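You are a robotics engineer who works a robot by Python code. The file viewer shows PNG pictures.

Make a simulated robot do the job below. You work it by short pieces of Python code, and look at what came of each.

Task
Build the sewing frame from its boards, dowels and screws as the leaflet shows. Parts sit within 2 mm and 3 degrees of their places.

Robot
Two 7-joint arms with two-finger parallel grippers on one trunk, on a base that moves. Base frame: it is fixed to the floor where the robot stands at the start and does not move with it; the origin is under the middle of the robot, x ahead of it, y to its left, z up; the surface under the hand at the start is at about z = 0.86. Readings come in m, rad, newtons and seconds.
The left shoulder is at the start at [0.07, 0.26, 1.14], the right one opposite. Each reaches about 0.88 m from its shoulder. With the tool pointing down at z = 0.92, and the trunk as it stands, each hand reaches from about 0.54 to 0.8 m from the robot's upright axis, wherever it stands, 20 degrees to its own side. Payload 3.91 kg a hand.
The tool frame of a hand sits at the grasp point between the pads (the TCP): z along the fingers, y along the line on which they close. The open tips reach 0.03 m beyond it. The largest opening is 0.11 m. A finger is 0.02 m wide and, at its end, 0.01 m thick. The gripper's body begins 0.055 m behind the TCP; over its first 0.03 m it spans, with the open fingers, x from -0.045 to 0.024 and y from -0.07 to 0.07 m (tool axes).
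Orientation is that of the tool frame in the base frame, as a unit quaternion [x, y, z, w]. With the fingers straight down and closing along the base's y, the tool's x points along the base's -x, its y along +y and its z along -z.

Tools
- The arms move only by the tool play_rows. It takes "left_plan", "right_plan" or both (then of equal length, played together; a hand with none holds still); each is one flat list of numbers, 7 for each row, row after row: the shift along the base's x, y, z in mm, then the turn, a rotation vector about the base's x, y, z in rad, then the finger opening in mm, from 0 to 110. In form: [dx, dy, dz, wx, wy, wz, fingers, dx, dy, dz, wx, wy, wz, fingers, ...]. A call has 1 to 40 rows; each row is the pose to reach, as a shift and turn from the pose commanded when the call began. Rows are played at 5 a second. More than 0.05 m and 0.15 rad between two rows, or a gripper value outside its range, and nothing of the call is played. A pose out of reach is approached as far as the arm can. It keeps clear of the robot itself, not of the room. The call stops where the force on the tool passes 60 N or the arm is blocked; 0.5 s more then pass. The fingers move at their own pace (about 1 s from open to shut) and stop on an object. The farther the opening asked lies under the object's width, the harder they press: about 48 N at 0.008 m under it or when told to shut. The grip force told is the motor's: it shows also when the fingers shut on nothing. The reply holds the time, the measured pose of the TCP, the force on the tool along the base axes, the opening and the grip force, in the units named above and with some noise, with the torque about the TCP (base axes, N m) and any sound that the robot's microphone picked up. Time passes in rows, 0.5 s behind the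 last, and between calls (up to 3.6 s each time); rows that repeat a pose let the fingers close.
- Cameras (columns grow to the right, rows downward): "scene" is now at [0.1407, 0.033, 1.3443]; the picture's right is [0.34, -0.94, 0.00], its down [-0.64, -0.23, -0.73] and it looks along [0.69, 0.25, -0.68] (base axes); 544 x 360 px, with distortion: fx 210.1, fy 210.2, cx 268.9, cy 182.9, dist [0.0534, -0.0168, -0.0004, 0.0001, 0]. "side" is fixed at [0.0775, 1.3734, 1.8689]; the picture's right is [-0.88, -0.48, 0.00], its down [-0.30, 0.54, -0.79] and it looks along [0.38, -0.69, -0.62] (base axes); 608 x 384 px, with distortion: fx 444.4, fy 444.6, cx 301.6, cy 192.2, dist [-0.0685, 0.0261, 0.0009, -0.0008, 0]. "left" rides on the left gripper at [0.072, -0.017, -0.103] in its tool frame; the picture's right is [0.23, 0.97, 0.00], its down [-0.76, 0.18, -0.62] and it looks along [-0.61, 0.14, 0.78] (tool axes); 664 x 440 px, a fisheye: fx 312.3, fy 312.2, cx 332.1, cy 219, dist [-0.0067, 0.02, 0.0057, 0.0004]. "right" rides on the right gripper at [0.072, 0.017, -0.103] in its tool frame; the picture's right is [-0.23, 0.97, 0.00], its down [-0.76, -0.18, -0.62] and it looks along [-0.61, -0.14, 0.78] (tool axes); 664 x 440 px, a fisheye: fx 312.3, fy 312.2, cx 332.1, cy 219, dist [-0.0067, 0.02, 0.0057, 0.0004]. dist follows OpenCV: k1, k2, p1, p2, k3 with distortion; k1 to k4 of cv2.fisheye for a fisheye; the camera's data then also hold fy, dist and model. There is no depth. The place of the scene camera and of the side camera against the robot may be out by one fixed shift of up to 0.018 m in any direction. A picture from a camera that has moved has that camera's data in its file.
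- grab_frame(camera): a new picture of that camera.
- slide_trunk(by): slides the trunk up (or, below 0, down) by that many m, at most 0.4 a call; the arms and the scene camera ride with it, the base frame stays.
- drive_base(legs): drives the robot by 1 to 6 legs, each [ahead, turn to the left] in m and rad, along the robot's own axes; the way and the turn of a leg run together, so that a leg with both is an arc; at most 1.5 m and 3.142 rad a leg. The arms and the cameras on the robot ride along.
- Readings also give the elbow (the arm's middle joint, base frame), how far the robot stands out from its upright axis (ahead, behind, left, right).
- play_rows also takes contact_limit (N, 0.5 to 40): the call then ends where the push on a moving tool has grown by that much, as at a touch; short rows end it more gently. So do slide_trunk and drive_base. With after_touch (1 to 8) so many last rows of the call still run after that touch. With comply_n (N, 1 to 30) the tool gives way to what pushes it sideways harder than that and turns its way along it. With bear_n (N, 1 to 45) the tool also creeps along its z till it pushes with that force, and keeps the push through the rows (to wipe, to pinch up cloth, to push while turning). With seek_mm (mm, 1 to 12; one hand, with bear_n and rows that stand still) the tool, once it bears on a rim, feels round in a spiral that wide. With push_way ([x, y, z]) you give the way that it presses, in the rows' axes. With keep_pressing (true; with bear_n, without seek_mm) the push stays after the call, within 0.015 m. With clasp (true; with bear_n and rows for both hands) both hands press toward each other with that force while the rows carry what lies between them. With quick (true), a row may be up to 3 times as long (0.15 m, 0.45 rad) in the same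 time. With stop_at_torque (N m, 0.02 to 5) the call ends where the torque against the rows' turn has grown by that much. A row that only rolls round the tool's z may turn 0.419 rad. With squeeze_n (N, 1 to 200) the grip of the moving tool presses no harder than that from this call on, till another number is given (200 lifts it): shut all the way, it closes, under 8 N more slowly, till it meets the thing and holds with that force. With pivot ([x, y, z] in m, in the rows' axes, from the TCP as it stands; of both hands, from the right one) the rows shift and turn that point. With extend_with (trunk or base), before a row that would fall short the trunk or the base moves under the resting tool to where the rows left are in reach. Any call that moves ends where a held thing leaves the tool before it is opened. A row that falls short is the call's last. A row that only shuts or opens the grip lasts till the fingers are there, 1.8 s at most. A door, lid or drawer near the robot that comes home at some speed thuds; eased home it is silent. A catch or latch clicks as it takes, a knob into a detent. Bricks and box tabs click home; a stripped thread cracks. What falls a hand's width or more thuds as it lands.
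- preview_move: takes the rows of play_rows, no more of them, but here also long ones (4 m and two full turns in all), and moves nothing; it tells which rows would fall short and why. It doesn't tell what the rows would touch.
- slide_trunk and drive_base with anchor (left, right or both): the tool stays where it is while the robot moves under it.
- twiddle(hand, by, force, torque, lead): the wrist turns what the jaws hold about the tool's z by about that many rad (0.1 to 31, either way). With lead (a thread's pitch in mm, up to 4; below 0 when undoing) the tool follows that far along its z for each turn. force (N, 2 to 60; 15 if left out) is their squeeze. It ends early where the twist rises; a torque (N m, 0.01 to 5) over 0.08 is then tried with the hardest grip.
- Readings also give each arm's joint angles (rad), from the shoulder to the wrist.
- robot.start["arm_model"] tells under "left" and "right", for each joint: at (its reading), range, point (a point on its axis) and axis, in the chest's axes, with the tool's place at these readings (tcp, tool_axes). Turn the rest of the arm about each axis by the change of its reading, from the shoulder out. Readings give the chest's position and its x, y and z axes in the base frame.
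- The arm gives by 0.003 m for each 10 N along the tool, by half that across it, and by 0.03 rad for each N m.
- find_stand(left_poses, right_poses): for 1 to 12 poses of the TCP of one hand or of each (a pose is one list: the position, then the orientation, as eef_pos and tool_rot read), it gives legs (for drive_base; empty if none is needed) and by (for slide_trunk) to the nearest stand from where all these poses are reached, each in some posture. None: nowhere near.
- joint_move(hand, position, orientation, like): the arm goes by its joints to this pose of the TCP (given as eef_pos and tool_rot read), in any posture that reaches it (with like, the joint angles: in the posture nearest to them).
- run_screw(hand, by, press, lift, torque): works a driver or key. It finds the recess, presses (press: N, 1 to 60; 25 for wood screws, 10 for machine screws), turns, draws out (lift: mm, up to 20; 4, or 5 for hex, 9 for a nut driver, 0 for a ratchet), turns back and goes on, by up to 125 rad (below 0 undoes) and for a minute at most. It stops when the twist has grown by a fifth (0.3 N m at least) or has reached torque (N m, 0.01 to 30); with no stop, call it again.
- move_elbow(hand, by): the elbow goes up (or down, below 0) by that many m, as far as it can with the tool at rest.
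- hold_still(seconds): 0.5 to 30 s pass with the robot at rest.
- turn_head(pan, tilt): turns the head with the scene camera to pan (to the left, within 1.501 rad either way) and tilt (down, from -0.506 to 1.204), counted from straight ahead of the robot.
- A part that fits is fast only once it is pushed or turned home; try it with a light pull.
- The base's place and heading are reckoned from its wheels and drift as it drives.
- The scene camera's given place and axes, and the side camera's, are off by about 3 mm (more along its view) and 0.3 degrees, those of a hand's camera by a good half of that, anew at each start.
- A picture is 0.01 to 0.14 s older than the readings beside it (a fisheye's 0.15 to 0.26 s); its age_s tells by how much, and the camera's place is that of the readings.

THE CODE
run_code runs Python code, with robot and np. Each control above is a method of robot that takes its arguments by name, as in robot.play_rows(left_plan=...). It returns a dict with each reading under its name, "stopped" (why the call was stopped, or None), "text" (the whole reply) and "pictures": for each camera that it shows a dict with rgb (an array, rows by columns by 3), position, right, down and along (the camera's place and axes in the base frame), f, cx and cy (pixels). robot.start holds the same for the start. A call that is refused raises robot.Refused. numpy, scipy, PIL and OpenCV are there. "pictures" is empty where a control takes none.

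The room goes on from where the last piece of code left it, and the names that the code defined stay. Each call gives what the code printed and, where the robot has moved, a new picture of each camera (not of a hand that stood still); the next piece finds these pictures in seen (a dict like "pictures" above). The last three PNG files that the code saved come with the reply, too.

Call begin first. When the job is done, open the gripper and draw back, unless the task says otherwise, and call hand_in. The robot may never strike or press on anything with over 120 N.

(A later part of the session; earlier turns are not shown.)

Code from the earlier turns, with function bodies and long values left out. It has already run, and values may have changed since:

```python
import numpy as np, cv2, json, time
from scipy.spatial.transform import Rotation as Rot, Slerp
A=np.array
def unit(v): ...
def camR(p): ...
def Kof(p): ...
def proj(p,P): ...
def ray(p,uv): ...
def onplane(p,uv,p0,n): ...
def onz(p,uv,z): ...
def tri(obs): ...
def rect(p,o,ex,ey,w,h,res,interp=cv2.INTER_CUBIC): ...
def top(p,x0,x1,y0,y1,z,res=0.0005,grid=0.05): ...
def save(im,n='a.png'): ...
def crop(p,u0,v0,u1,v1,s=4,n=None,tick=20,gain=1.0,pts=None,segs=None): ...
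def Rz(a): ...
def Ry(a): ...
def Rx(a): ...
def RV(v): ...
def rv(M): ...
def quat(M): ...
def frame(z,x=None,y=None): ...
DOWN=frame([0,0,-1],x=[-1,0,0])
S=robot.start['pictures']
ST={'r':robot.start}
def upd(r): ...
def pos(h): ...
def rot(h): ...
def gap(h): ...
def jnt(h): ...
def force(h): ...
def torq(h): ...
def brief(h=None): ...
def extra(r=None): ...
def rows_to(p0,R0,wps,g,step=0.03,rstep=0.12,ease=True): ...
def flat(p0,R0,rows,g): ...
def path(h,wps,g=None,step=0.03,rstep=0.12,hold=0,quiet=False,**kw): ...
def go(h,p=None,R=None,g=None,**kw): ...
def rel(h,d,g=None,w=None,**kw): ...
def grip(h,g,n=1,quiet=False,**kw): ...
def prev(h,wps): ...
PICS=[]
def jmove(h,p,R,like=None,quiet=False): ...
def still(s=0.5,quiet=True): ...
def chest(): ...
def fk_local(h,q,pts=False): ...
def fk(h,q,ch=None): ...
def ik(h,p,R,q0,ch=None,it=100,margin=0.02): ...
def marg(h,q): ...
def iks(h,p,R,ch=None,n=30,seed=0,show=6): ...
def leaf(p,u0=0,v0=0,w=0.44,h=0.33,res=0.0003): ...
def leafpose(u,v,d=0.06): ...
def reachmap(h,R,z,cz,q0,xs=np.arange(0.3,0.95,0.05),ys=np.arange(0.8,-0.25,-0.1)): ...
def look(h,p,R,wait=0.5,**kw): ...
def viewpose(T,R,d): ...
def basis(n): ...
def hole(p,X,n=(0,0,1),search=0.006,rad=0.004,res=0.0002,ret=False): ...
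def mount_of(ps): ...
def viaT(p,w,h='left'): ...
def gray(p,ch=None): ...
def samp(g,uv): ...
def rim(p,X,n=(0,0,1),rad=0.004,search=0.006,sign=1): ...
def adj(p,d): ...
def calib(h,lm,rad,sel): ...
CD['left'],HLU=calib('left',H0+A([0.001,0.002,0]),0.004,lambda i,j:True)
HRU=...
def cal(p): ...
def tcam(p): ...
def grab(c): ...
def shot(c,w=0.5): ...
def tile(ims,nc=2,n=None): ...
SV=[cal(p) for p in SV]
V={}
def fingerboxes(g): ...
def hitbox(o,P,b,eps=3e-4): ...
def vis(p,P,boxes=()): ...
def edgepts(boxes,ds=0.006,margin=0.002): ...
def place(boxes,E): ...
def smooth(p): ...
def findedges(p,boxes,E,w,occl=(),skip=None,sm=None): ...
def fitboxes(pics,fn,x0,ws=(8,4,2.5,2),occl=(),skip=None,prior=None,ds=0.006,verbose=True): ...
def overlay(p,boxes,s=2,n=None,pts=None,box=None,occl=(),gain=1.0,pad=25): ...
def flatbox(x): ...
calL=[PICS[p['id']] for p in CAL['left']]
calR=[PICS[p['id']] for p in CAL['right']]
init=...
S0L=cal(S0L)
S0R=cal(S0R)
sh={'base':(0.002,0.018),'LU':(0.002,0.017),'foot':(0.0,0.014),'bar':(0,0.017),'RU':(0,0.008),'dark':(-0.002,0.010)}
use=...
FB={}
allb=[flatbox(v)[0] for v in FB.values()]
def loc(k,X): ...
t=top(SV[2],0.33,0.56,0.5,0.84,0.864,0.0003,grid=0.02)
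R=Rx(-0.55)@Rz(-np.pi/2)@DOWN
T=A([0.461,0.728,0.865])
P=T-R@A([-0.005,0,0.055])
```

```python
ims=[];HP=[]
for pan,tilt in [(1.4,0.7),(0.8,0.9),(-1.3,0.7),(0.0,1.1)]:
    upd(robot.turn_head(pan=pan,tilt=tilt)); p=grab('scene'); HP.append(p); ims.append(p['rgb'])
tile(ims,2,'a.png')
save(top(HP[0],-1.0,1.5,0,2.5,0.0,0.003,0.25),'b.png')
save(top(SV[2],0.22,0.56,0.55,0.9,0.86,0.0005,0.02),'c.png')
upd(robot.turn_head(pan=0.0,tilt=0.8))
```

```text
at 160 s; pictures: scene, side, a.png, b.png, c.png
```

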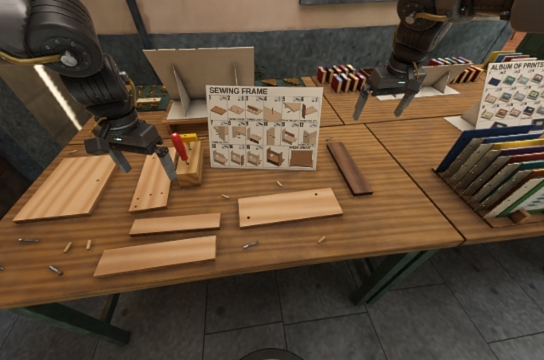

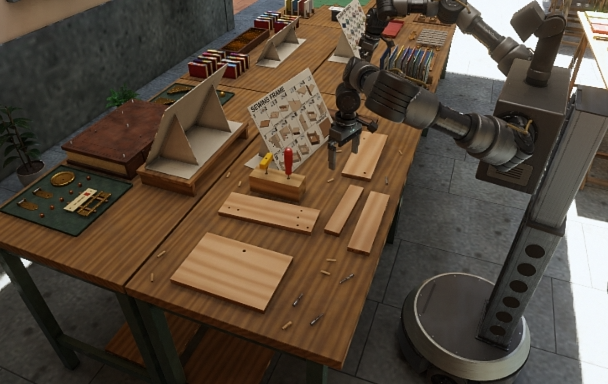

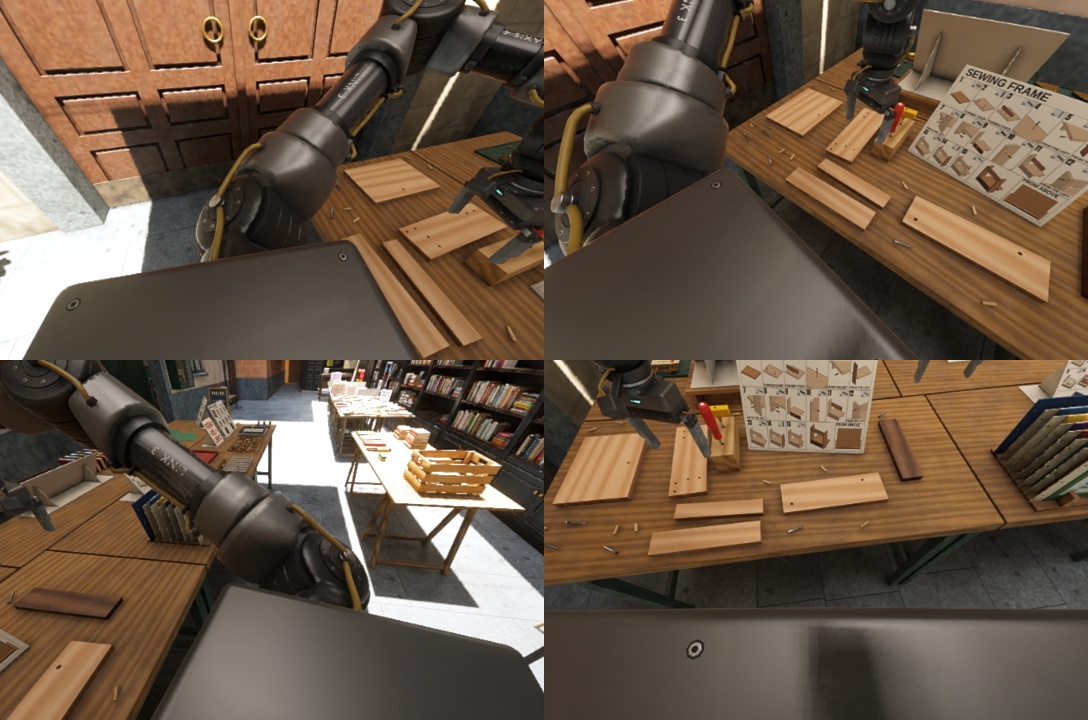

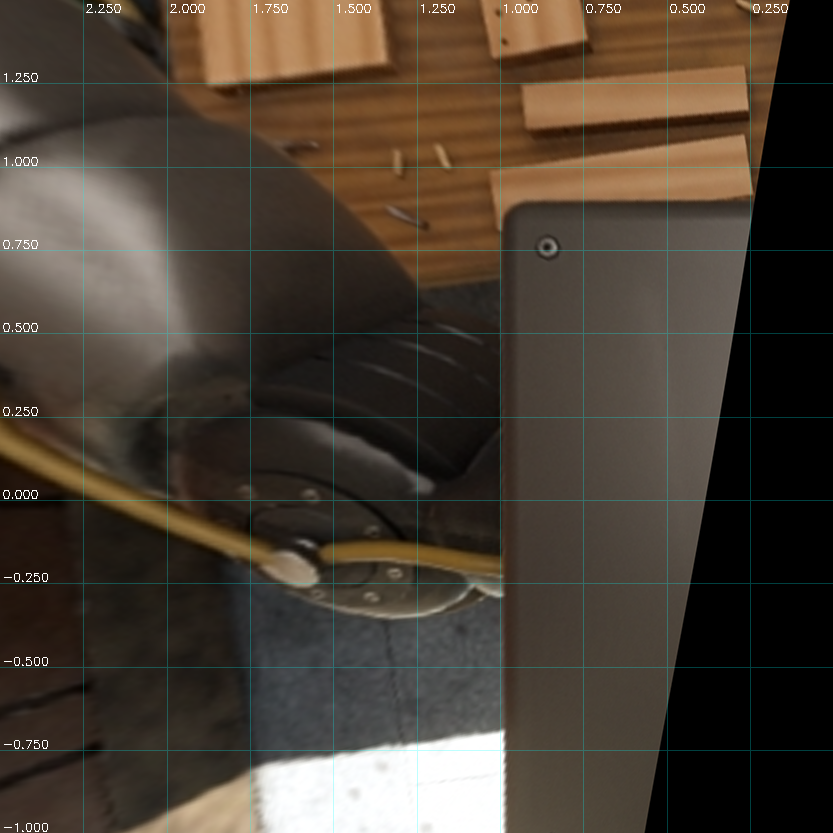

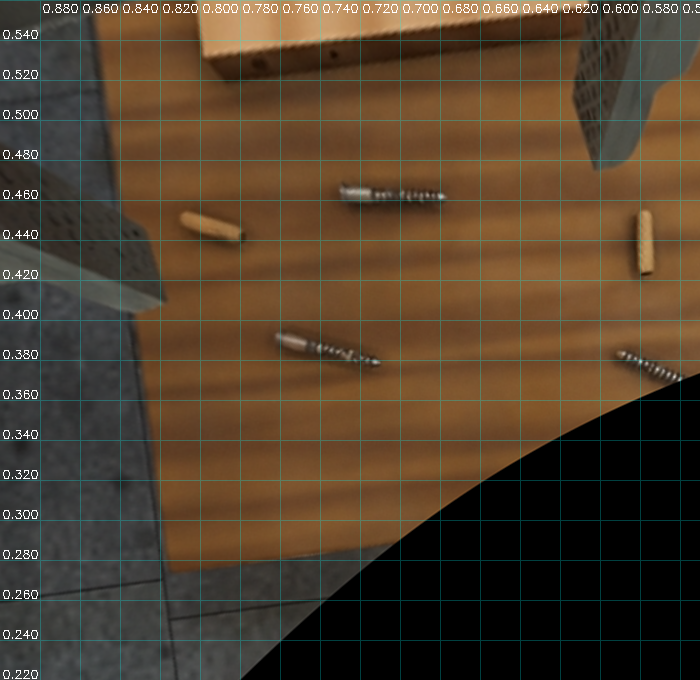

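```python
lib8=r'''
# world (table frame) = WR @ reported + Wt
def setW(corner,ang):
    global WR,Wt
    WR=Rz(-ang); Wt=-WR@A([corner[0],corner[1],0.])
def toW(p): return WR@A(p,float)+Wt
def toB(p): return WR.T@(A(p,float)-Wt)
def picW(p):
    if p.get('W'): return p
    q=dict(p); q['W']=True; q['position']=toW(p['position'])
    for k in('right','down','along'): q[k]=WR@p[k]
    if 'tp' in p: q['tp']=toW(p['tp']); q['tR']=WR@p['tR']
    return q
def pos(h): return toW(ST['r'][h+'_eef_pos'])
def rot(h): return WR@Rot.from_quat(ST['r'][h+'_tool_rot']).as_matrix()
def force(h): return WR@A(ST['r'].get(h+'_mean force',ST['r'][h+'_force']))
def torq(h): return WR@A(ST['r'][h+'_wrist_torque'])
def chest():
    r=ST['r']; return toW(r['chest position']), WR@A(r['chest axes'],float).T
def stand():
    c,C=chest(); return A([c[0],c[1],np.arctan2(C[1,0],C[0,0]),c[2]])
def CH(x,y,a,z): return (A([x,y,z],float),Rz(a))
def flat(p0,R0,rows,g):
    out=[]
    for row in rows:
        p,R=row[0],row[1]
        out+= list(WR.T@(p-p0)*1000)+list(WR.T@rv(R@R0.T))+[row[2] if len(row)>2 else g]
    return [float(x) for x in out]
def vB(v): return [float(x) for x in WR.T@A(v,float)]
def jmove(h,p,R,like=None,quiet=False):
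    kw={} if like is None else {'like':[float(x) for x in like]}
    r=upd(robot.joint_move(hand=h,position=[float(x) for x in toB(p)],orientation=quat(WR.T@R),**kw))
    if not quiet: brief(h); extra()
    return r
def grab(c):
    r=robot.grab_frame(camera=c)
    p=picW(r['pictures'][c]); p['name']=c; p['id']=len(PICS)
    if c in('left','right'): p['tp']=pos(c); p['tR']=rot(c); p['q']=jnt(c); p['gap']=gap(c); p=cal(p)
    PICS.append(p); return p
def brief(h=None):
    r=ST['r']
    for k in ([h] if h else ['left','right']):
        print(k,'p',pos(k),'z',np.round(rot(k)[:,2],3),'x',np.round(rot(k)[:,0],3),'gap',gap(k),r[k+'_grasp_force'],'F',np.round(force(k),1),'T',np.round(torq(k),2),'j',np.round(jnt(k),2))
    if r['stopped']: print('STOPPED:',r['stopped'])
def extra(r=None):
    r=r or ST['r']
    keys=tuple(k+':' for k in list(robot.start.keys())+['left_mean force','right_mean force'])
    ls=[l for l in r['text'].split('\n') if l.strip() and not l.startswith(keys) and 'joints allow a turn' not in l]
    if ls: print('  >>',' | '.join(ls))
def wrap(a): return (a+np.pi)%(2*np.pi)-np.pi
def drive(legs,**kw):
    r=upd(robot.drive_base(legs=[[float(a),float(b)] for a,b in legs],**kw)); print('stand',stand(),r['stopped']); extra(); return r
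def trunk(z,**kw):
    r=upd(robot.slide_trunk(by=float(z-stand()[3]),**kw)); print('stand',stand(),r['stopped']); extra(); return r
'''
open('lib8.py','w').write(lib8); exec(lib8)
setW((0.2745,0.8155),0.131)
for i in range(len(PICS)): PICS[i]=picW(PICS[i])
V={k:picW(v) for k,v in V.items() if v}; SV=[picW(p) for p in SV]; S0L=picW(S0L); S0R=picW(S0R)
sc0=picW(dict(S['scene'],name='scene')); sd0=picW(dict(S['side'],name='side'))
FT={}
for k,x in FB.items():
    c=toW([x[0],x[1],0]); FT[k]=A([c[0],c[1],x[2]-0.131]); print(k,FT[k])
print(stand())
print('legs',onz(sc0,[(160,303),(166,293),(420,340)],0.0))
h3=picW(HP[3]); print(onz(h3,[(125,243),(133,238),(350,222),(345,215)],0.0))
t=top(sd0,-0.05,0.8,-1.45,0.05,0.864,0.001,0.05); save(t,'a.png')
t=top(h3,-0.2,0.8,-1.45,0.05,0.0,0.002,0.1); save(t,'b.png')
```

```text
base [ 0.3866 -0.1639  0.0008]
LU [ 0.3943 -0.4369  0.0626]
foot [ 0.1592 -0.5482  1.5256]
bar [ 0.0637 -0.5199  1.5797]
RU [ 0.1797 -0.9047  1.5941]
dark [ 0.3532 -1.177  -0.0017]
[-0.3776 -0.7721 -0.131   1.2383]
legs [[ 0.0593 -0.0548  0.    ]
 [ 0.114  -0.0575  0.    ]
 [ 0.1944 -1.4547  0.    ]]
[[ 0.1414  0.0965  0.    ]
 [ 0.1672  0.052   0.    ]
 [ 0.084  -1.392   0.    ]
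 [ 0.1364 -1.3732  0.    ]]
at 160 s; pictures: a.png, b.png
```

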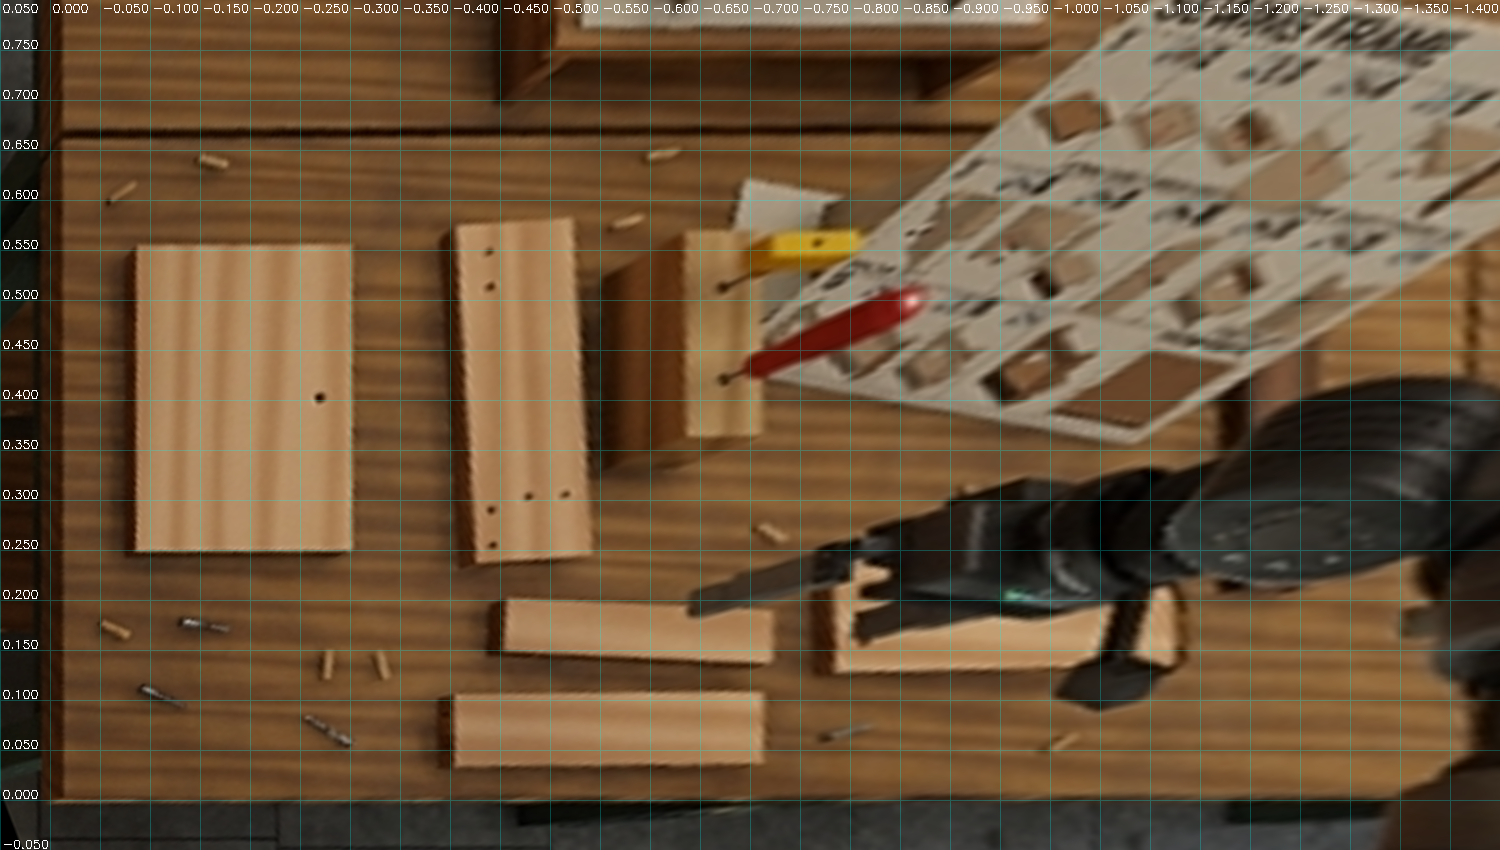

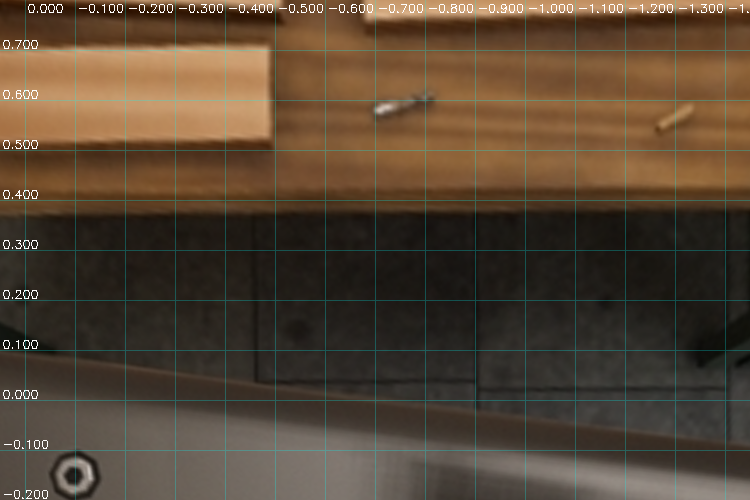

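```python
def chain(h,poses,q0,ch,n=4,margin=0.02):
    """follow poses from q0, returns list of q and worst error"""
    q=A(q0,float); out=[]; worst=0; pa,Ra=poses[0]
    q,e=ik(h,pa,Ra,q,ch,100,margin); out.append(q); worst=e
    for pb,Rb in poses[1:]:
        w=rv(Rb@Ra.T)
        for s in np.linspace(0,1,n+1)[1:]:
            q,e=ik(h,A(pa)+(A(pb)-A(pa))*s,RV(w*s)@Ra,q,ch,40,margin); worst=max(worst,e)
        out.append(q); pa,Ra=pb,Rb
    return out,worst
for cz in (1.05,1.15,1.25):
  for st in ((-0.25,-0.25),(-0.27,-0.15)):
    ch=CH(st[0],st[1],0,cz)
    for xdir in (1,-1):
        R=frame([0,-1,0],x=[xdir,0,0]); print(cz,st,'x',xdir)
        o=iks('left',[0.34,0.04,0.869],R,ch,n=16,show=2)
```

```text
1.05 (-0.25, -0.25) x 1
[ 1.15  0.9  -1.26  1.21 -0.61  1.23 -0.76] m 0.77 elbow [0.06 0.29 0.95]
[ 1.13  0.88 -1.18  1.17 -0.78  1.22 -0.88] m 0.68 elbow [0.06 0.28 0.95]
1.05 (-0.25, -0.25) x -1
[ 1.2   0.94 -1.46  1.26 -0.2   1.25  2.67] m 0.33 elbow [0.05 0.3  0.96]
[ 1.13  0.78 -0.98  0.98 -1.32  1.15  1.83] m 0.15 elbow [0.09 0.26 0.94]
1.05 (-0.27, -0.15) x 1
[ 1.08  0.74 -1.09  1.26 -0.68  1.   -0.75] m 0.79 elbow [0.07 0.34 0.92]
[ 1.06  0.71 -1.01  1.24 -0.81  0.98 -0.83] m 0.66 elbow [0.07 0.34 0.92]
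1.05 (-0.27, -0.15) x -1
[ 1.21  0.79 -1.46  1.32 -0.15  1.04  2.72] m 0.28 elbow [0.07 0.36 0.95]
[ 1.47  0.67 -2.26  1.19  0.98  0.93 -2.84] m 0.16 elbow [0.11 0.33 1.  ]
1.15 (-0.25, -0.25) x 1
[ 1.07  0.8  -1.46  0.99 -0.39  1.36 -0.8 ] m 0.64 elbow [0.07 0.26 1.02]
[ 1.08  0.78 -1.42  0.96 -0.54  1.37 -0.92] m 0.64 elbow [0.08 0.26 1.02]
1.15 (-0.25, -0.25) x -1
[ 1.07  0.82 -1.56  1.03 -0.03  1.36  2.62] m 0.38 elbow [0.07 0.26 1.02]
[ 0.99  0.66 -1.68  0.7   1.12  1.47 -2.67] m 0.33 elbow [0.08 0.22 0.97]
1.15 (-0.27, -0.15) x 1
[ 1.03  0.65 -1.3   1.04 -0.54  1.15 -0.87] m 0.86 elbow [0.08 0.32 0.99]
[ 1.02  0.63 -1.22  1.   -0.72  1.13 -1.01] m 0.74 elbow [0.08 0.31 0.99]
1.15 (-0.27, -0.15) x -1
[ 1.08  0.68 -1.53  1.1  -0.07  1.16  2.61] m 0.39 elbow [0.08 0.33 1.  ]
[ 1.14  0.52 -2.09  0.76  1.22  1.09 -2.67] m 0.25 elbow [0.1  0.28 0.99]
1.25 (-0.25, -0.25) x 1
[ 0.96  0.55 -1.58  0.5  -0.13  1.62 -0.75] m 0.38 elbow [0.1  0.18 1.06]
[ 0.97  0.55 -1.58  0.49 -0.2   1.63 -0.81] m 0.38 elbow [0.1  0.18 1.06]
1.25 (-0.25, -0.25) x -1
[ 0.92  0.56 -1.56  0.51  0.11  1.62  2.6 ] m 0.39 elbow [0.09 0.18 1.05]
[ 1.01  0.39 -1.72  0.16 -0.53  1.84  2.01] m 0.12 elbow [0.12 0.13 1.05]
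1.25 (-0.27, -0.15) x 1
[ 0.98  0.45 -1.52  0.61 -0.31  1.41 -0.87] m 0.58 elbow [0.09 0.25 1.05]
[ 0.99  0.43 -1.5   0.57 -0.43  1.42 -0.98] m 0.53 elbow [0.1  0.24 1.06]
1.25 (-0.27, -0.15) x -1
[ 0.95  0.47 -1.58  0.65  0.04  1.39  2.56] m 0.44 elbow [0.09 0.26 1.05]
[ 1.03  0.32 -1.57  0.32 -0.73  1.57  1.88] m 0.28 elbow [0.12 0.2  1.06]
at 160 s; pictures: none, as the robot has not moved
```

```python
lib9=r'''
def RB(p):
    s=stand(); return A([s[0],s[1],0])+Rz(s[2])@A(p,float)
def RBr(R): return Rz(stand()[2])@R
def homepose(h,x=0.5,y=0.33,z=None):
    sg=1 if h=='left' else -1
    return RB([x,sg*y,stand()[3]-0.05 if z is None else z]),RBr(Rz(-0.3*sg)@DOWN)
def legs_to(x,y,a,back=False):
    s=stand(); d=A([x-s[0],y-s[1]]); L=np.linalg.norm(d); th=np.arctan2(d[1],d[0])
    if back: th=wrap(th+np.pi); L=-L
    return [[0,wrap(th-s[2])],[L,0],[0,wrap(a-th)]]
def safe(h,wps,**kw):
    t=prev(h,wps)
    if 'every' not in t: raise Exception(t)
    r=path(h,wps,**kw)
    if r['stopped'] and not kw.get('contact_limit'): raise Exception('stopped '+str(r['stopped']))
    return r
'''
open('lib9.py','w').write(lib9); exec(lib9)
for h in('left','right'): safe(h,[homepose(h)])
L=legs_to(-0.36,-0.25,0); print(L)
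drive(L)
upd(robot.turn_head(pan=0.0,tilt=0.85))
```

```text
left p [ 0.1598 -0.5089  1.1874] z [-0.003 -0.003 -1.   ] x [-0.908  0.419  0.001] gap 0.11 0.0 F [0.7 0.6 0.2] T [0.02 0.02 0.  ] j [ 2.44  0.63 -2.26  1.79 -1.32  0.63  2.27]
right p [ 0.0751 -1.1675  1.1873] z [ 0.006  0.002 -1.   ] x [-0.986 -0.167 -0.006] gap 0.11 0.1 F [ 0.3 -0.   0.3] T [ 0.    0.02 -0.01] j [ 2.43  0.65 -2.24  1.8  -1.34  0.61  2.27]
[[0, np.float64(1.6665560141927287)], [np.float64(0.5225106886993971), 0], [0, np.float64(-1.5355560141927285)]]
stand [-0.3819 -0.2505 -0.0138  1.2374] None
at 176 s; pictures: scene, right, left, side
```

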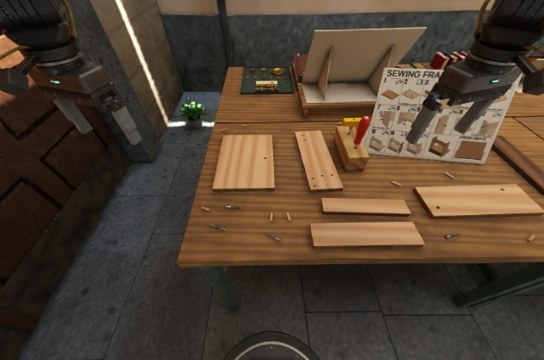

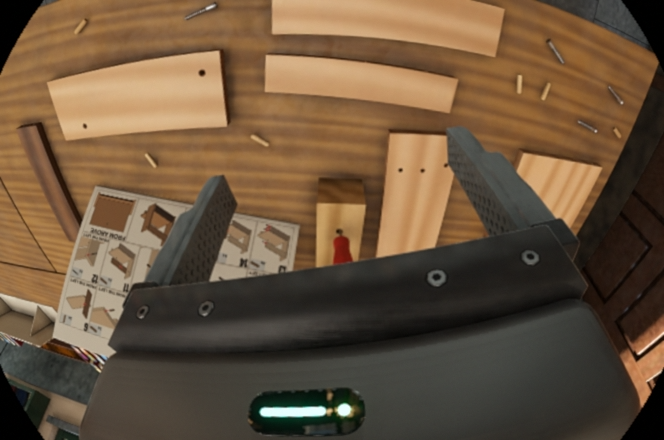

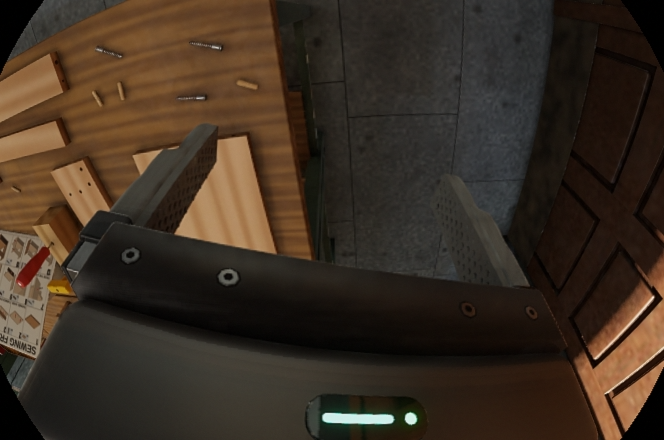

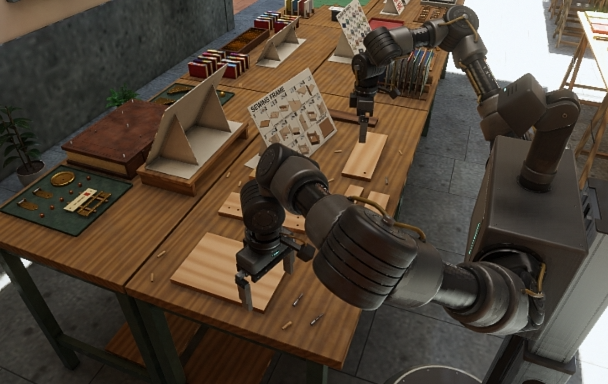

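```python
drive([[0.13,0.0138]])
pl=look('left',[0.2,-0.05,1.12],Rz(-0.3)@DOWN); pr=look('right',[0.25,-0.5,1.15],Rz(0.3)@DOWN)
DIM={'base':(0.300,0.210),'LU':(0.330,0.112),'RU':(0.330,0.112),'foot':(0.260,0.052),'bar':(0.300,0.070),'dark':(0.300,0.068)}
def fbox(k,x,th=0.018,zt=0.878): return (A([x[0],x[1],zt-th/2]),Rz(x[2]),A([DIM[k][0]/2,DIM[k][1]/2,th/2]))
def moved(bs,x): return [(Rz(x[2])@c+A([x[0],x[1],0]),Rz(x[2])@R,hs) for c,R,hs in bs]
bs=[fbox(k,FT[k],1e-4) for k in ('base','LU','foot','bar')]
tile([overlay(p,bs,1.5,box=(0,0,664,300)) for p in (pl,pr)],1,'a.png')
```

```text
stand [-0.2554 -0.2512  0.0007  1.2368] None
at 181 s; pictures: scene, right, left, side, a.png
```

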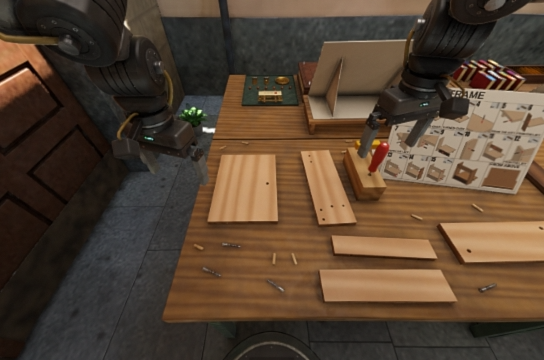

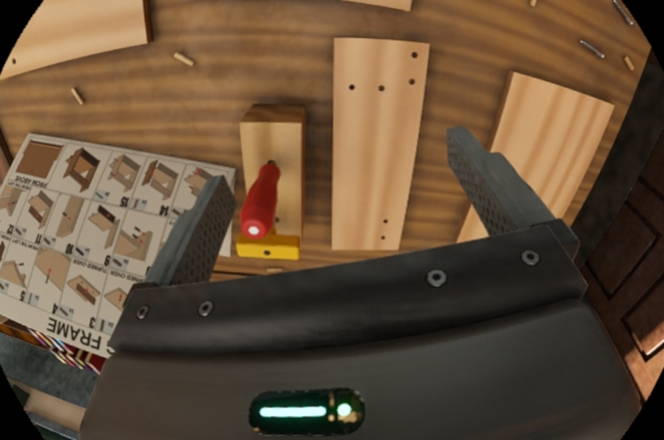

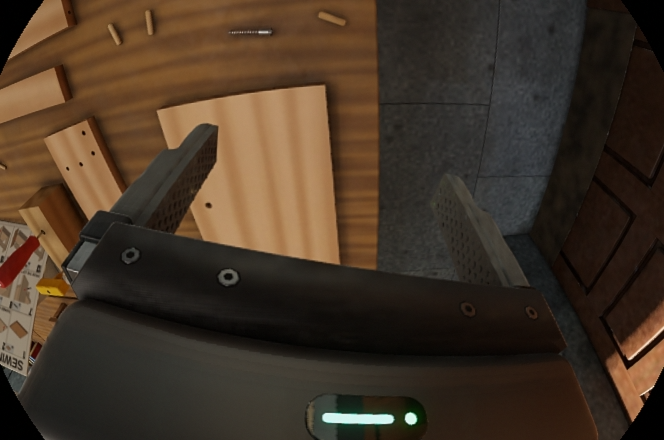

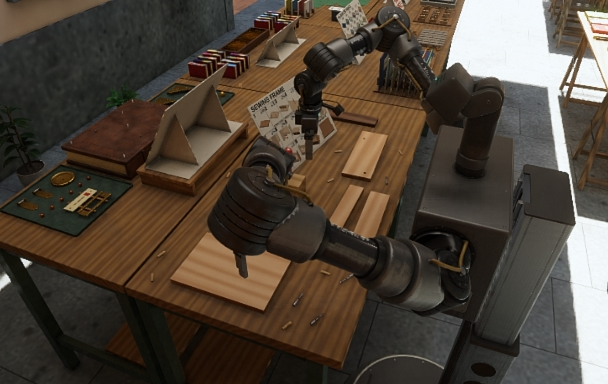

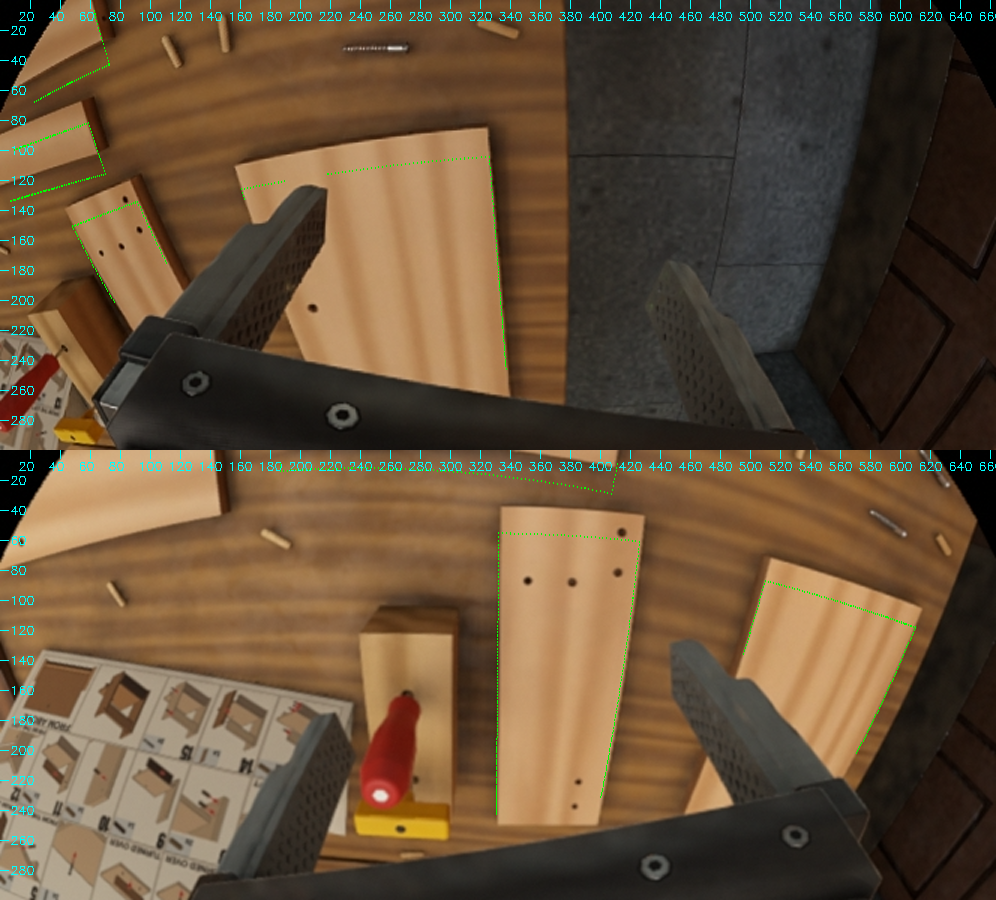

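```python
def applyW(x,pics=()):
    """the fixed things were seen moved by x: correct the frame"""
    global WR,Wt
    R=Rz(-x[2]); t=-R@A([x[0],x[1],0]); WR=R@WR; Wt=R@Wt+t
    for q in pics:
        q['position']=R@q['position']+t
        for k in('right','down','along'): q[k]=R@q[k]
        if 'tp' in q: q['tp']=R@q['tp']+t; q['tR']=R@q['tR']
x=fitboxes([pl,pr],lambda x:moved(bs,x),[-0.022,0,0],ws=(6,4,2,2)); print(x)
applyW(x,[pl,pr]); print(stand())
# table edges and tool block
def tablebox(x): return [(A([x[0]+0.33,x[1]-0.7,0.86]),Rz(x[2]),A([0.33,0.7,5e-5]))]
skipfar=lambda P,E,p:(P[:,0]>0.64)|(P[:,1]<-1.35)
xt=fitboxes([pl,SV[2],SV[3],S0L,S0R],tablebox,[0,0,0],skip=skipfar,ws=(6,4,2)); print('table',xt)
tl=[onz(pr,[(240.5,123),(305,122.5),(301,240)],z) for z in (0.93,0.94,0.95)]; print(tl)
print(tri([(pr,(240.5,123)),(V['strips'],(295,222))]),tri([(pr,(305,122.5)),(V['strips'],(355,218.5))]))
tile([crop(pr,220,90,320,280,4),crop(V['strips'],280,170,380,280,4),crop(V['LU'],100,0,240,140,4)],3,'a.png')
```

```text
n [407, 399] med 0.18 in 0.99
[-0.0221 -0.0002  0.0018]
[-0.2307 -0.2499 -0.0017  1.2365]
n [118, 96, 121, 203, 182] med 0.27 in 0.91
table [0.0012 0.0018 0.0043]
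[array([[ 0.3263, -0.6008,  0.93  ],
       [ 0.3235, -0.5279,  0.93  ],
       [ 0.4967, -0.53  ,  0.93  ]]), array([[ 0.3223, -0.5979,  0.94  ],
       [ 0.3197, -0.5272,  0.94  ],
       [ 0.4875, -0.5292,  0.94  ]]), array([[ 0.3184, -0.5949,  0.95  ],
       [ 0.3158, -0.5266,  0.95  ],
       [ 0.4783, -0.5285,  0.95  ]])]
(array([ 0.3303, -0.6031,  0.9192]), [[0.7, -0.2], [-0.7, 0.3]]) (array([ 0.3252, -0.5301,  0.9269]), [[-1.8, 0.3], [1.7, -0.6]])
at 181 s; pictures: a.png
```

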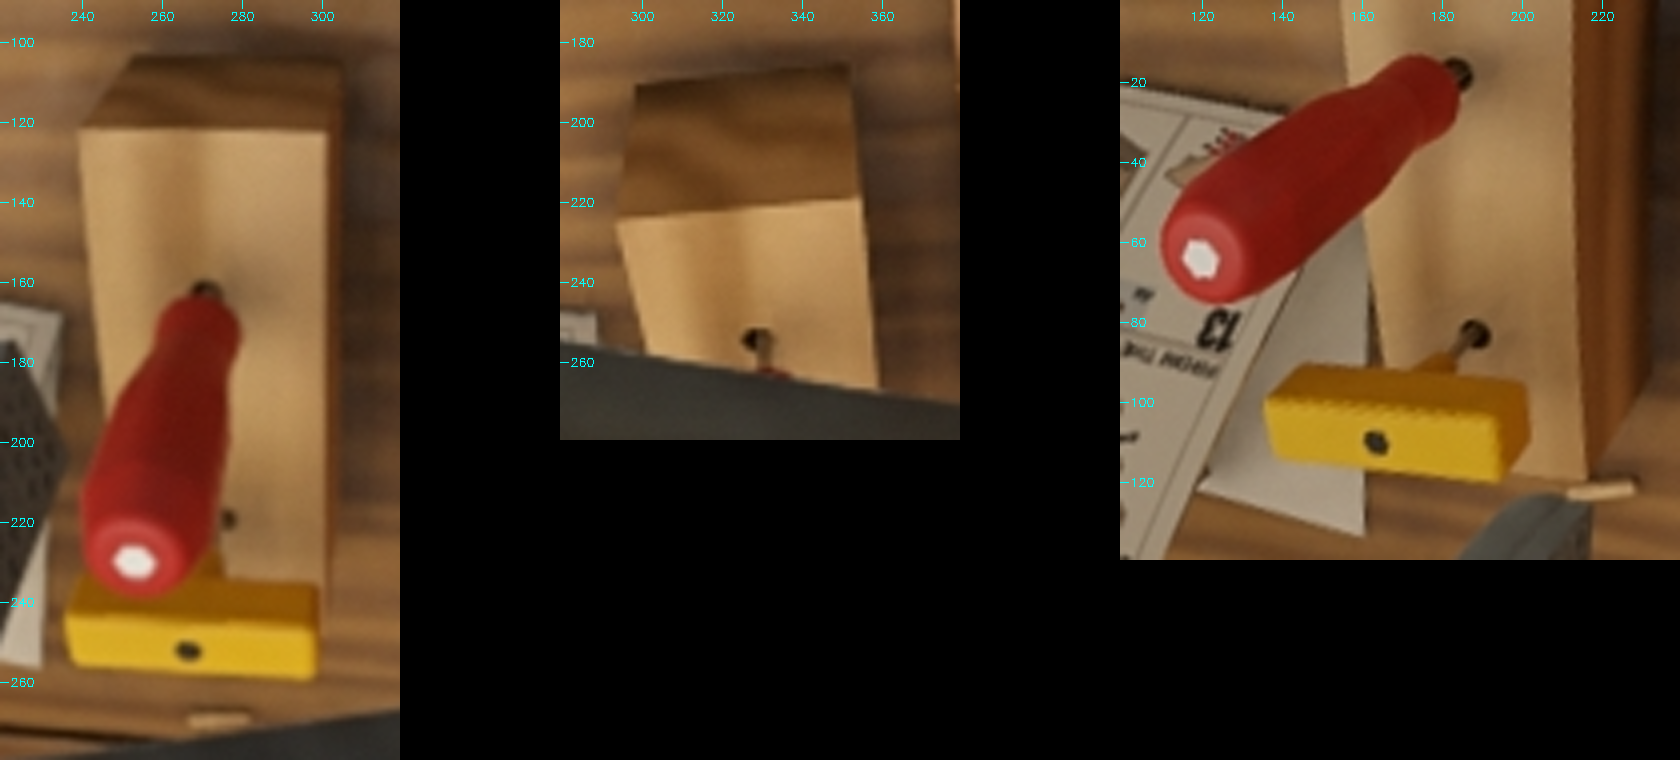

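```python
def blockbox(x): return [(A([x[0],x[1],(x[5]+0.86)/2]),Rz(x[2]),A([x[3]/2,x[4]/2,(x[5]-0.86)/2]))]
XB=fitboxes([pr,V['strips'],V['LU'],PICS[35],SV[1]],blockbox,[0.425,-0.566,-0.01,0.195,0.072,0.923],ws=(5,3,2),skip=lambda P,E,p:P[:,2]<0.865); print('block',XB)
safe('right',[([0.2,-0.62,1.17],Rz(0.3)@DOWN)],quiet=True)
Rp=Rz(-np.pi/2)@DOWN
safe('left',[([0.3,-0.2,1.08],Rz(-1)@DOWN),([0.386,-0.30,0.98],Rp),([0.386,-0.30,0.905],Rp)],g=100)
p=shot('left')
r=rel('left',[0,0,-0.025],step=0.002,contact_limit=3); print(r['text'][-600:])
still(0.5,False)
```

```text
n [95, 40, 46, 73, 71] med 0.17 in 0.90
block [ 0.4195 -0.5661  0.0132  0.19    0.0703  0.9289]
left p [ 0.3865 -0.3013  0.9039] z [ 0.007 -0.002 -1.   ] x [ 0.004  1.    -0.002] gap 0.1001 0.0 F [ 0.4  0.4 -0.4] T [ 0.02 -0.01  0.  ] j [ 1.63 -0.41 -2.43  0.68 -0.97  0.69  1.28]
left p [ 0.3848 -0.3013  0.8904] z [ 0.006 -0.    -1.   ] x [ 0.004  1.    -0.   ] gap 0.1001 0.2 F [-0.7 -0.3 -0.8] T [ 0.01 -0.02 -0.01] j [ 1.67 -0.41 -2.56  0.77 -0.77  0.73  1.46]
STOPPED: stopped in row 9 (left hand): the force on the tool changed by as much as was asked; the commanded pose now lies on the row's line, as far along as the tool got
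  >> stopped in row 9 (left hand): the force on the tool changed by as much as was asked; the commanded pose now lies on the row's line, as far along as the tool got
64, 0.819, -2.299, 2.072, -1.34, 0.581, 2.349]
right_elbow: [0.359, 0.0487, 1.4522]
left joints allow a turn about the tool's z of: [4.363, -1.745]
trunk travel left (down, up): [-0.743, 0.197]
robot x, y, heading: [0.06, 0.5329, 0.132]
stands out: [0.68, 0.284, 0.335, 0.602]
chest position: [0.0582, 0.5332, 1.2337]
chest axes: [[0.9914, 0.1308, -0.0001], [-0.1308, 0.9914, 0.0002], [0.0001, -0.0002, 1.0]]
head pan, tilt: [0.002, 0.848]
stopped in row 9 (left hand): the force on the tool changed by as much as was asked; the commanded pose now lies on the row's line, as far along as the tool got
left p [ 0.3849 -0.3013  0.8904] z [ 0.006 -0.    -1.   ] x [ 0.004  1.    -0.   ] gap 0.1001 0.5 F [-0.4  0.1  0.7] T [-0.01  0.01  0.04] j [ 1.67 -0.41 -2.56  0.77 -0.77  0.73  1.46]
right p [ 0.1995 -0.6195  1.1703] z [-0.002  0.002 -1.   ] x [-0.956 -0.292  0.002] gap 0.11 0.0 F [0.1 0.2 0. ] T [-0.03  0.01 -0.06] j [ 2.56  0.82 -2.3   2.07 -1.34  0.58  2.35]
at 190 s; pictures: scene, right, left, side
```

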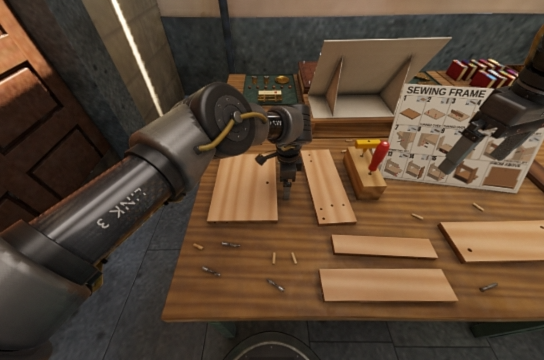

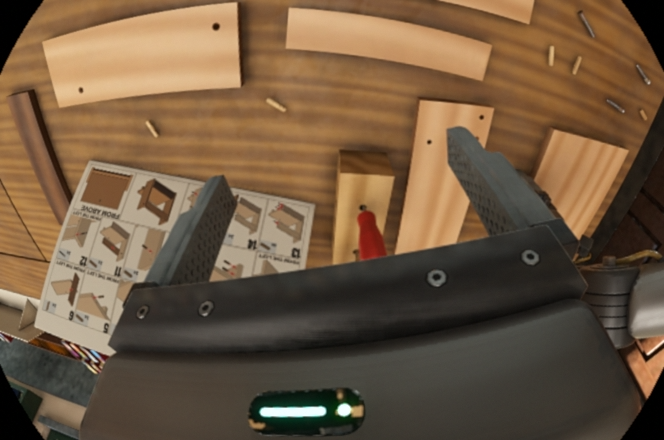

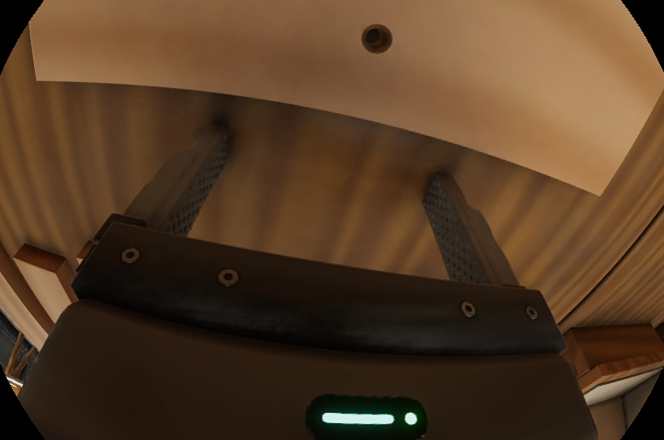

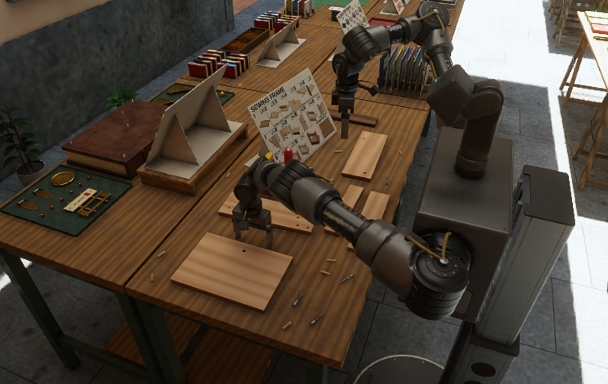

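```python
rel('left',[0,0,0.005],quiet=True)
safe('left',[([0.386,-0.283,0.895],Rp)],step=0.008,quiet=True)
r=safe('left',[([0.386,-0.172,0.895],Rp)],step=0.005,contact_limit=15)
safe('left',[([0.386,-0.185,0.897],Rp),([0.386,-0.17,1.0],Rp),([0.36,-0.07,1.08],Rp)])
p=shot('left')
xb=fitboxes([p],lambda x:[fbox('base',x,1e-4)],[0.386,-0.057,0]); print(xb)
overlay(p,[fbox('base',xb)],2,'a.png');
```

```text
left p [ 0.3869 -0.1735  0.8957] z [-0.    -0.003 -1.   ] x [ 0.003  1.    -0.003] gap 0.1001 0.4 F [-0.1 -3.3  0.3] T [-0.04 -0.06  0.06] j [ 1.66 -0.02 -2.19  1.08 -1.04  0.37  1.17]
left p [ 0.3587 -0.0698  1.0797] z [ 0.     0.003 -1.   ] x [0.001 1.    0.003] gap 0.1001 0.1 F [ 0.1  0.2 -0.4] T [0.05 0.02 0.02] j [ 2.02  0.29 -2.07  1.46 -1.26  0.46  1.13]
n [196] med 0.20 in 1.00
[ 0.3873 -0.0595 -0.0006]
at 199 s; pictures: scene, left, side, a.png
```

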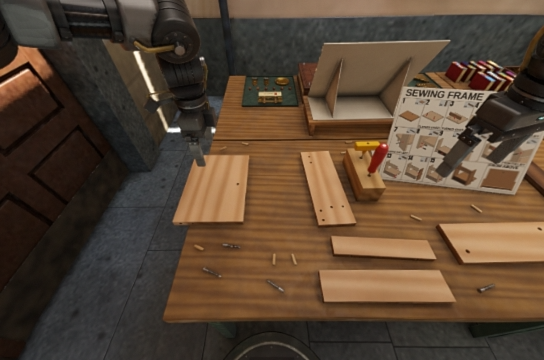

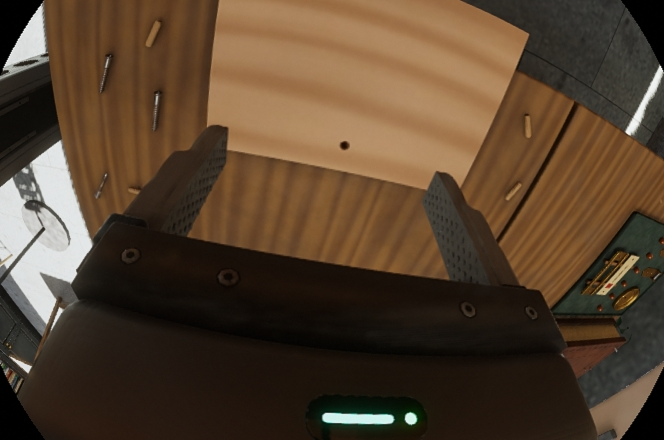

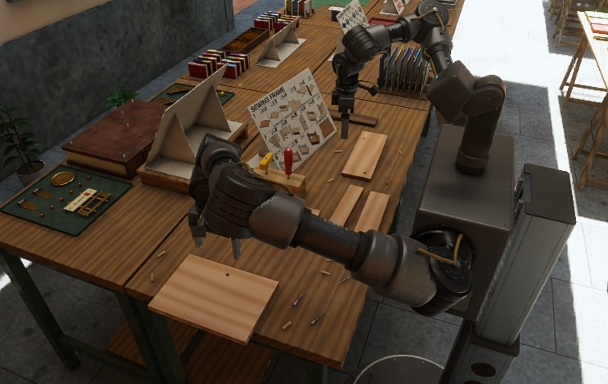

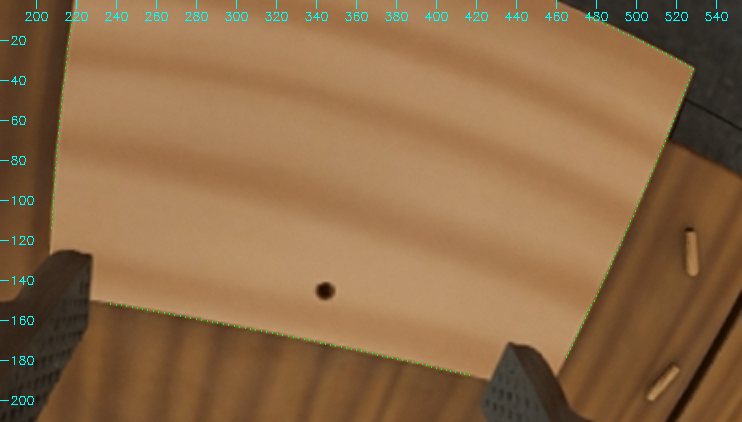

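```python
safe('left',[([0.33,0.1,1.15],Rp)],quiet=True)
trunk(1.16)
Rg=frame([0,-1,0],x=[1,0,0])
jmove('left',[0.37,0.14,1.02],Rg,like=[1.3,0.8,-1.46,1.0,-0.39,1.2,-0.8])
safe('left',[([0.387,0.11,0.869],Rg)],g=60)
p=shot('left')
for sg in (1,-1):
    poses=[([0.387,0.036,0.869],Rg),([0.387,0.036,0.9],Rg)]+[([0.387,0.036,0.869+0.02+0.15*np.sin(a)],Ry(sg*a)@Rg) for a in np.linspace(0,np.pi,7)[1:]]
    print(sg,prev('left',poses))
overlay(p,[fbox('base',xb)],2,'a.png');
```

```text
stand [-0.2312 -0.251  -0.0017  1.1603] None
left p [0.371  0.1403 1.0192] z [-0.005 -1.    -0.001] x [ 1.    -0.005  0.   ] gap 0.1001 0.0 F [0.1 0.7 0.1] T [ 0.03 -0.03  0.01] j [ 1.35  0.97 -1.57  0.98 -0.22  1.56 -0.45]
left p [0.3849 0.1099 0.8695] z [ 0.004 -1.     0.002] x [1.    0.004 0.001] gap 0.06 0.0 F [ 0.2 -0.4  0.1] T [-0.   -0.02  0.01] j [ 1.1   0.68 -1.58  0.52 -0.07  1.72 -0.56]
1 every row is in reach
-1 every row is in reach
at 208 s; pictures: scene, right, left, side, a.png
```

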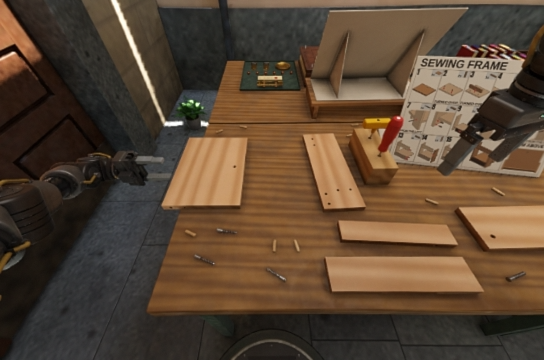

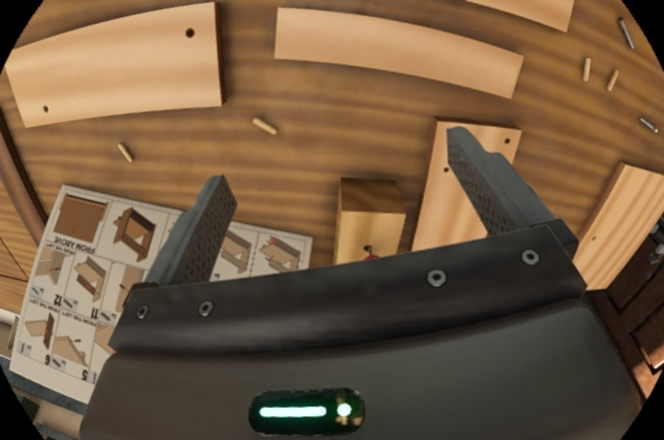

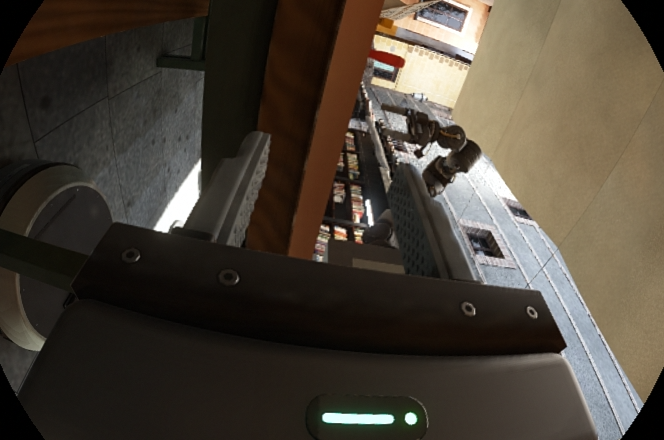

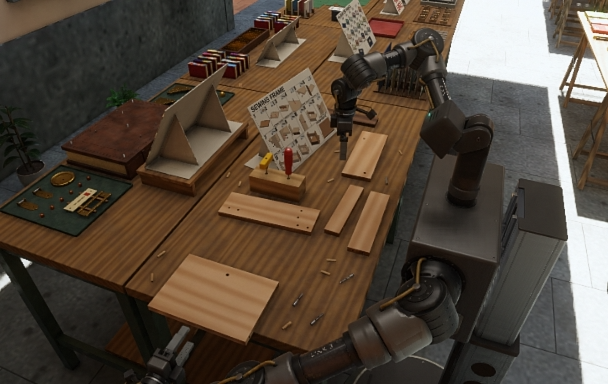

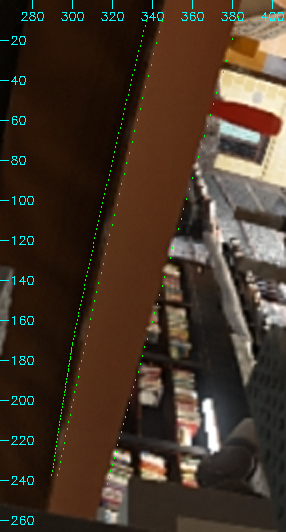

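```python
safe('left',[([0.387,0.0345,0.869],Rg)],step=0.01,contact_limit=6)
grip('left',0,2)
still(0.5,False)
rel('left',[0,0,0.02],step=0.005)
still(1.0,False)
p=shot('left'); 
def inhand(h,c,R): return rot(h).T@(A(c)-pos(h)), rot(h).T@R
```

```text
left p [0.3883 0.0334 0.8679] z [ 0.003 -1.     0.001] x [ 1.     0.003 -0.   ] gap 0.06 0.0 F [-0.2  0.2 -0.2] T [ 0.01 -0.    0.02] j [ 1.09  0.71 -1.55  0.83 -0.09  1.44 -0.56]
left p [0.3884 0.0336 0.8683] z [ 0.003 -1.    -0.001] x [1.    0.003 0.   ] gap 0.0179 47.4 F [-0.3  0.1  0.1] T [-0.12 -0.09  0.08] j [ 1.09  0.71 -1.55  0.83 -0.09  1.44 -0.56]
left p [0.3885 0.0337 0.8681] z [ 0.003 -1.     0.001] x [ 1.     0.003 -0.   ] gap 0.0179 47.5 F [-0.2  0.2  0.3] T [-0.4   0.17  0.07] j [ 1.09  0.71 -1.55  0.83 -0.09  1.44 -0.56]
right p [ 0.1992 -0.6197  1.0908] z [-0.002  0.002 -1.   ] x [-0.956 -0.292  0.002] gap 0.11 0.1 F [ 0.1 -0.   0.2] T [-0.   -0.02 -0.02] j [ 2.56  0.82 -2.3   2.08 -1.34  0.57  2.35]
left p [0.3881 0.0331 0.8903] z [-0.003 -1.    -0.005] x [ 1.    -0.003 -0.005] gap 0.0178 48.5 F [ 0.1  0.2 -7.5] T [ 0.75 -0.03  0.01] j [ 1.12  0.74 -1.55  0.9  -0.11  1.41 -0.53]
left p [0.3884 0.0348 0.8892] z [-0.003 -1.    -0.005] x [ 1.    -0.003 -0.005] gap 0.0178 48.2 F [ 0.   0.3 -7.8] T [ 0.74 -0.04  0.  ] j [ 1.12  0.74 -1.55  0.9  -0.11  1.41 -0.53]
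right p [ 0.2004 -0.6192  1.0897] z [-0.004  0.002 -1.   ] x [-0.957 -0.29   0.003] gap 0.11 0.1 F [-0.  -0.1  0. ] T [0.   0.01 0.  ] j [ 2.56  0.82 -2.3   2.08 -1.34  0.57  2.35]
at 216 s; pictures: scene, left, side
```

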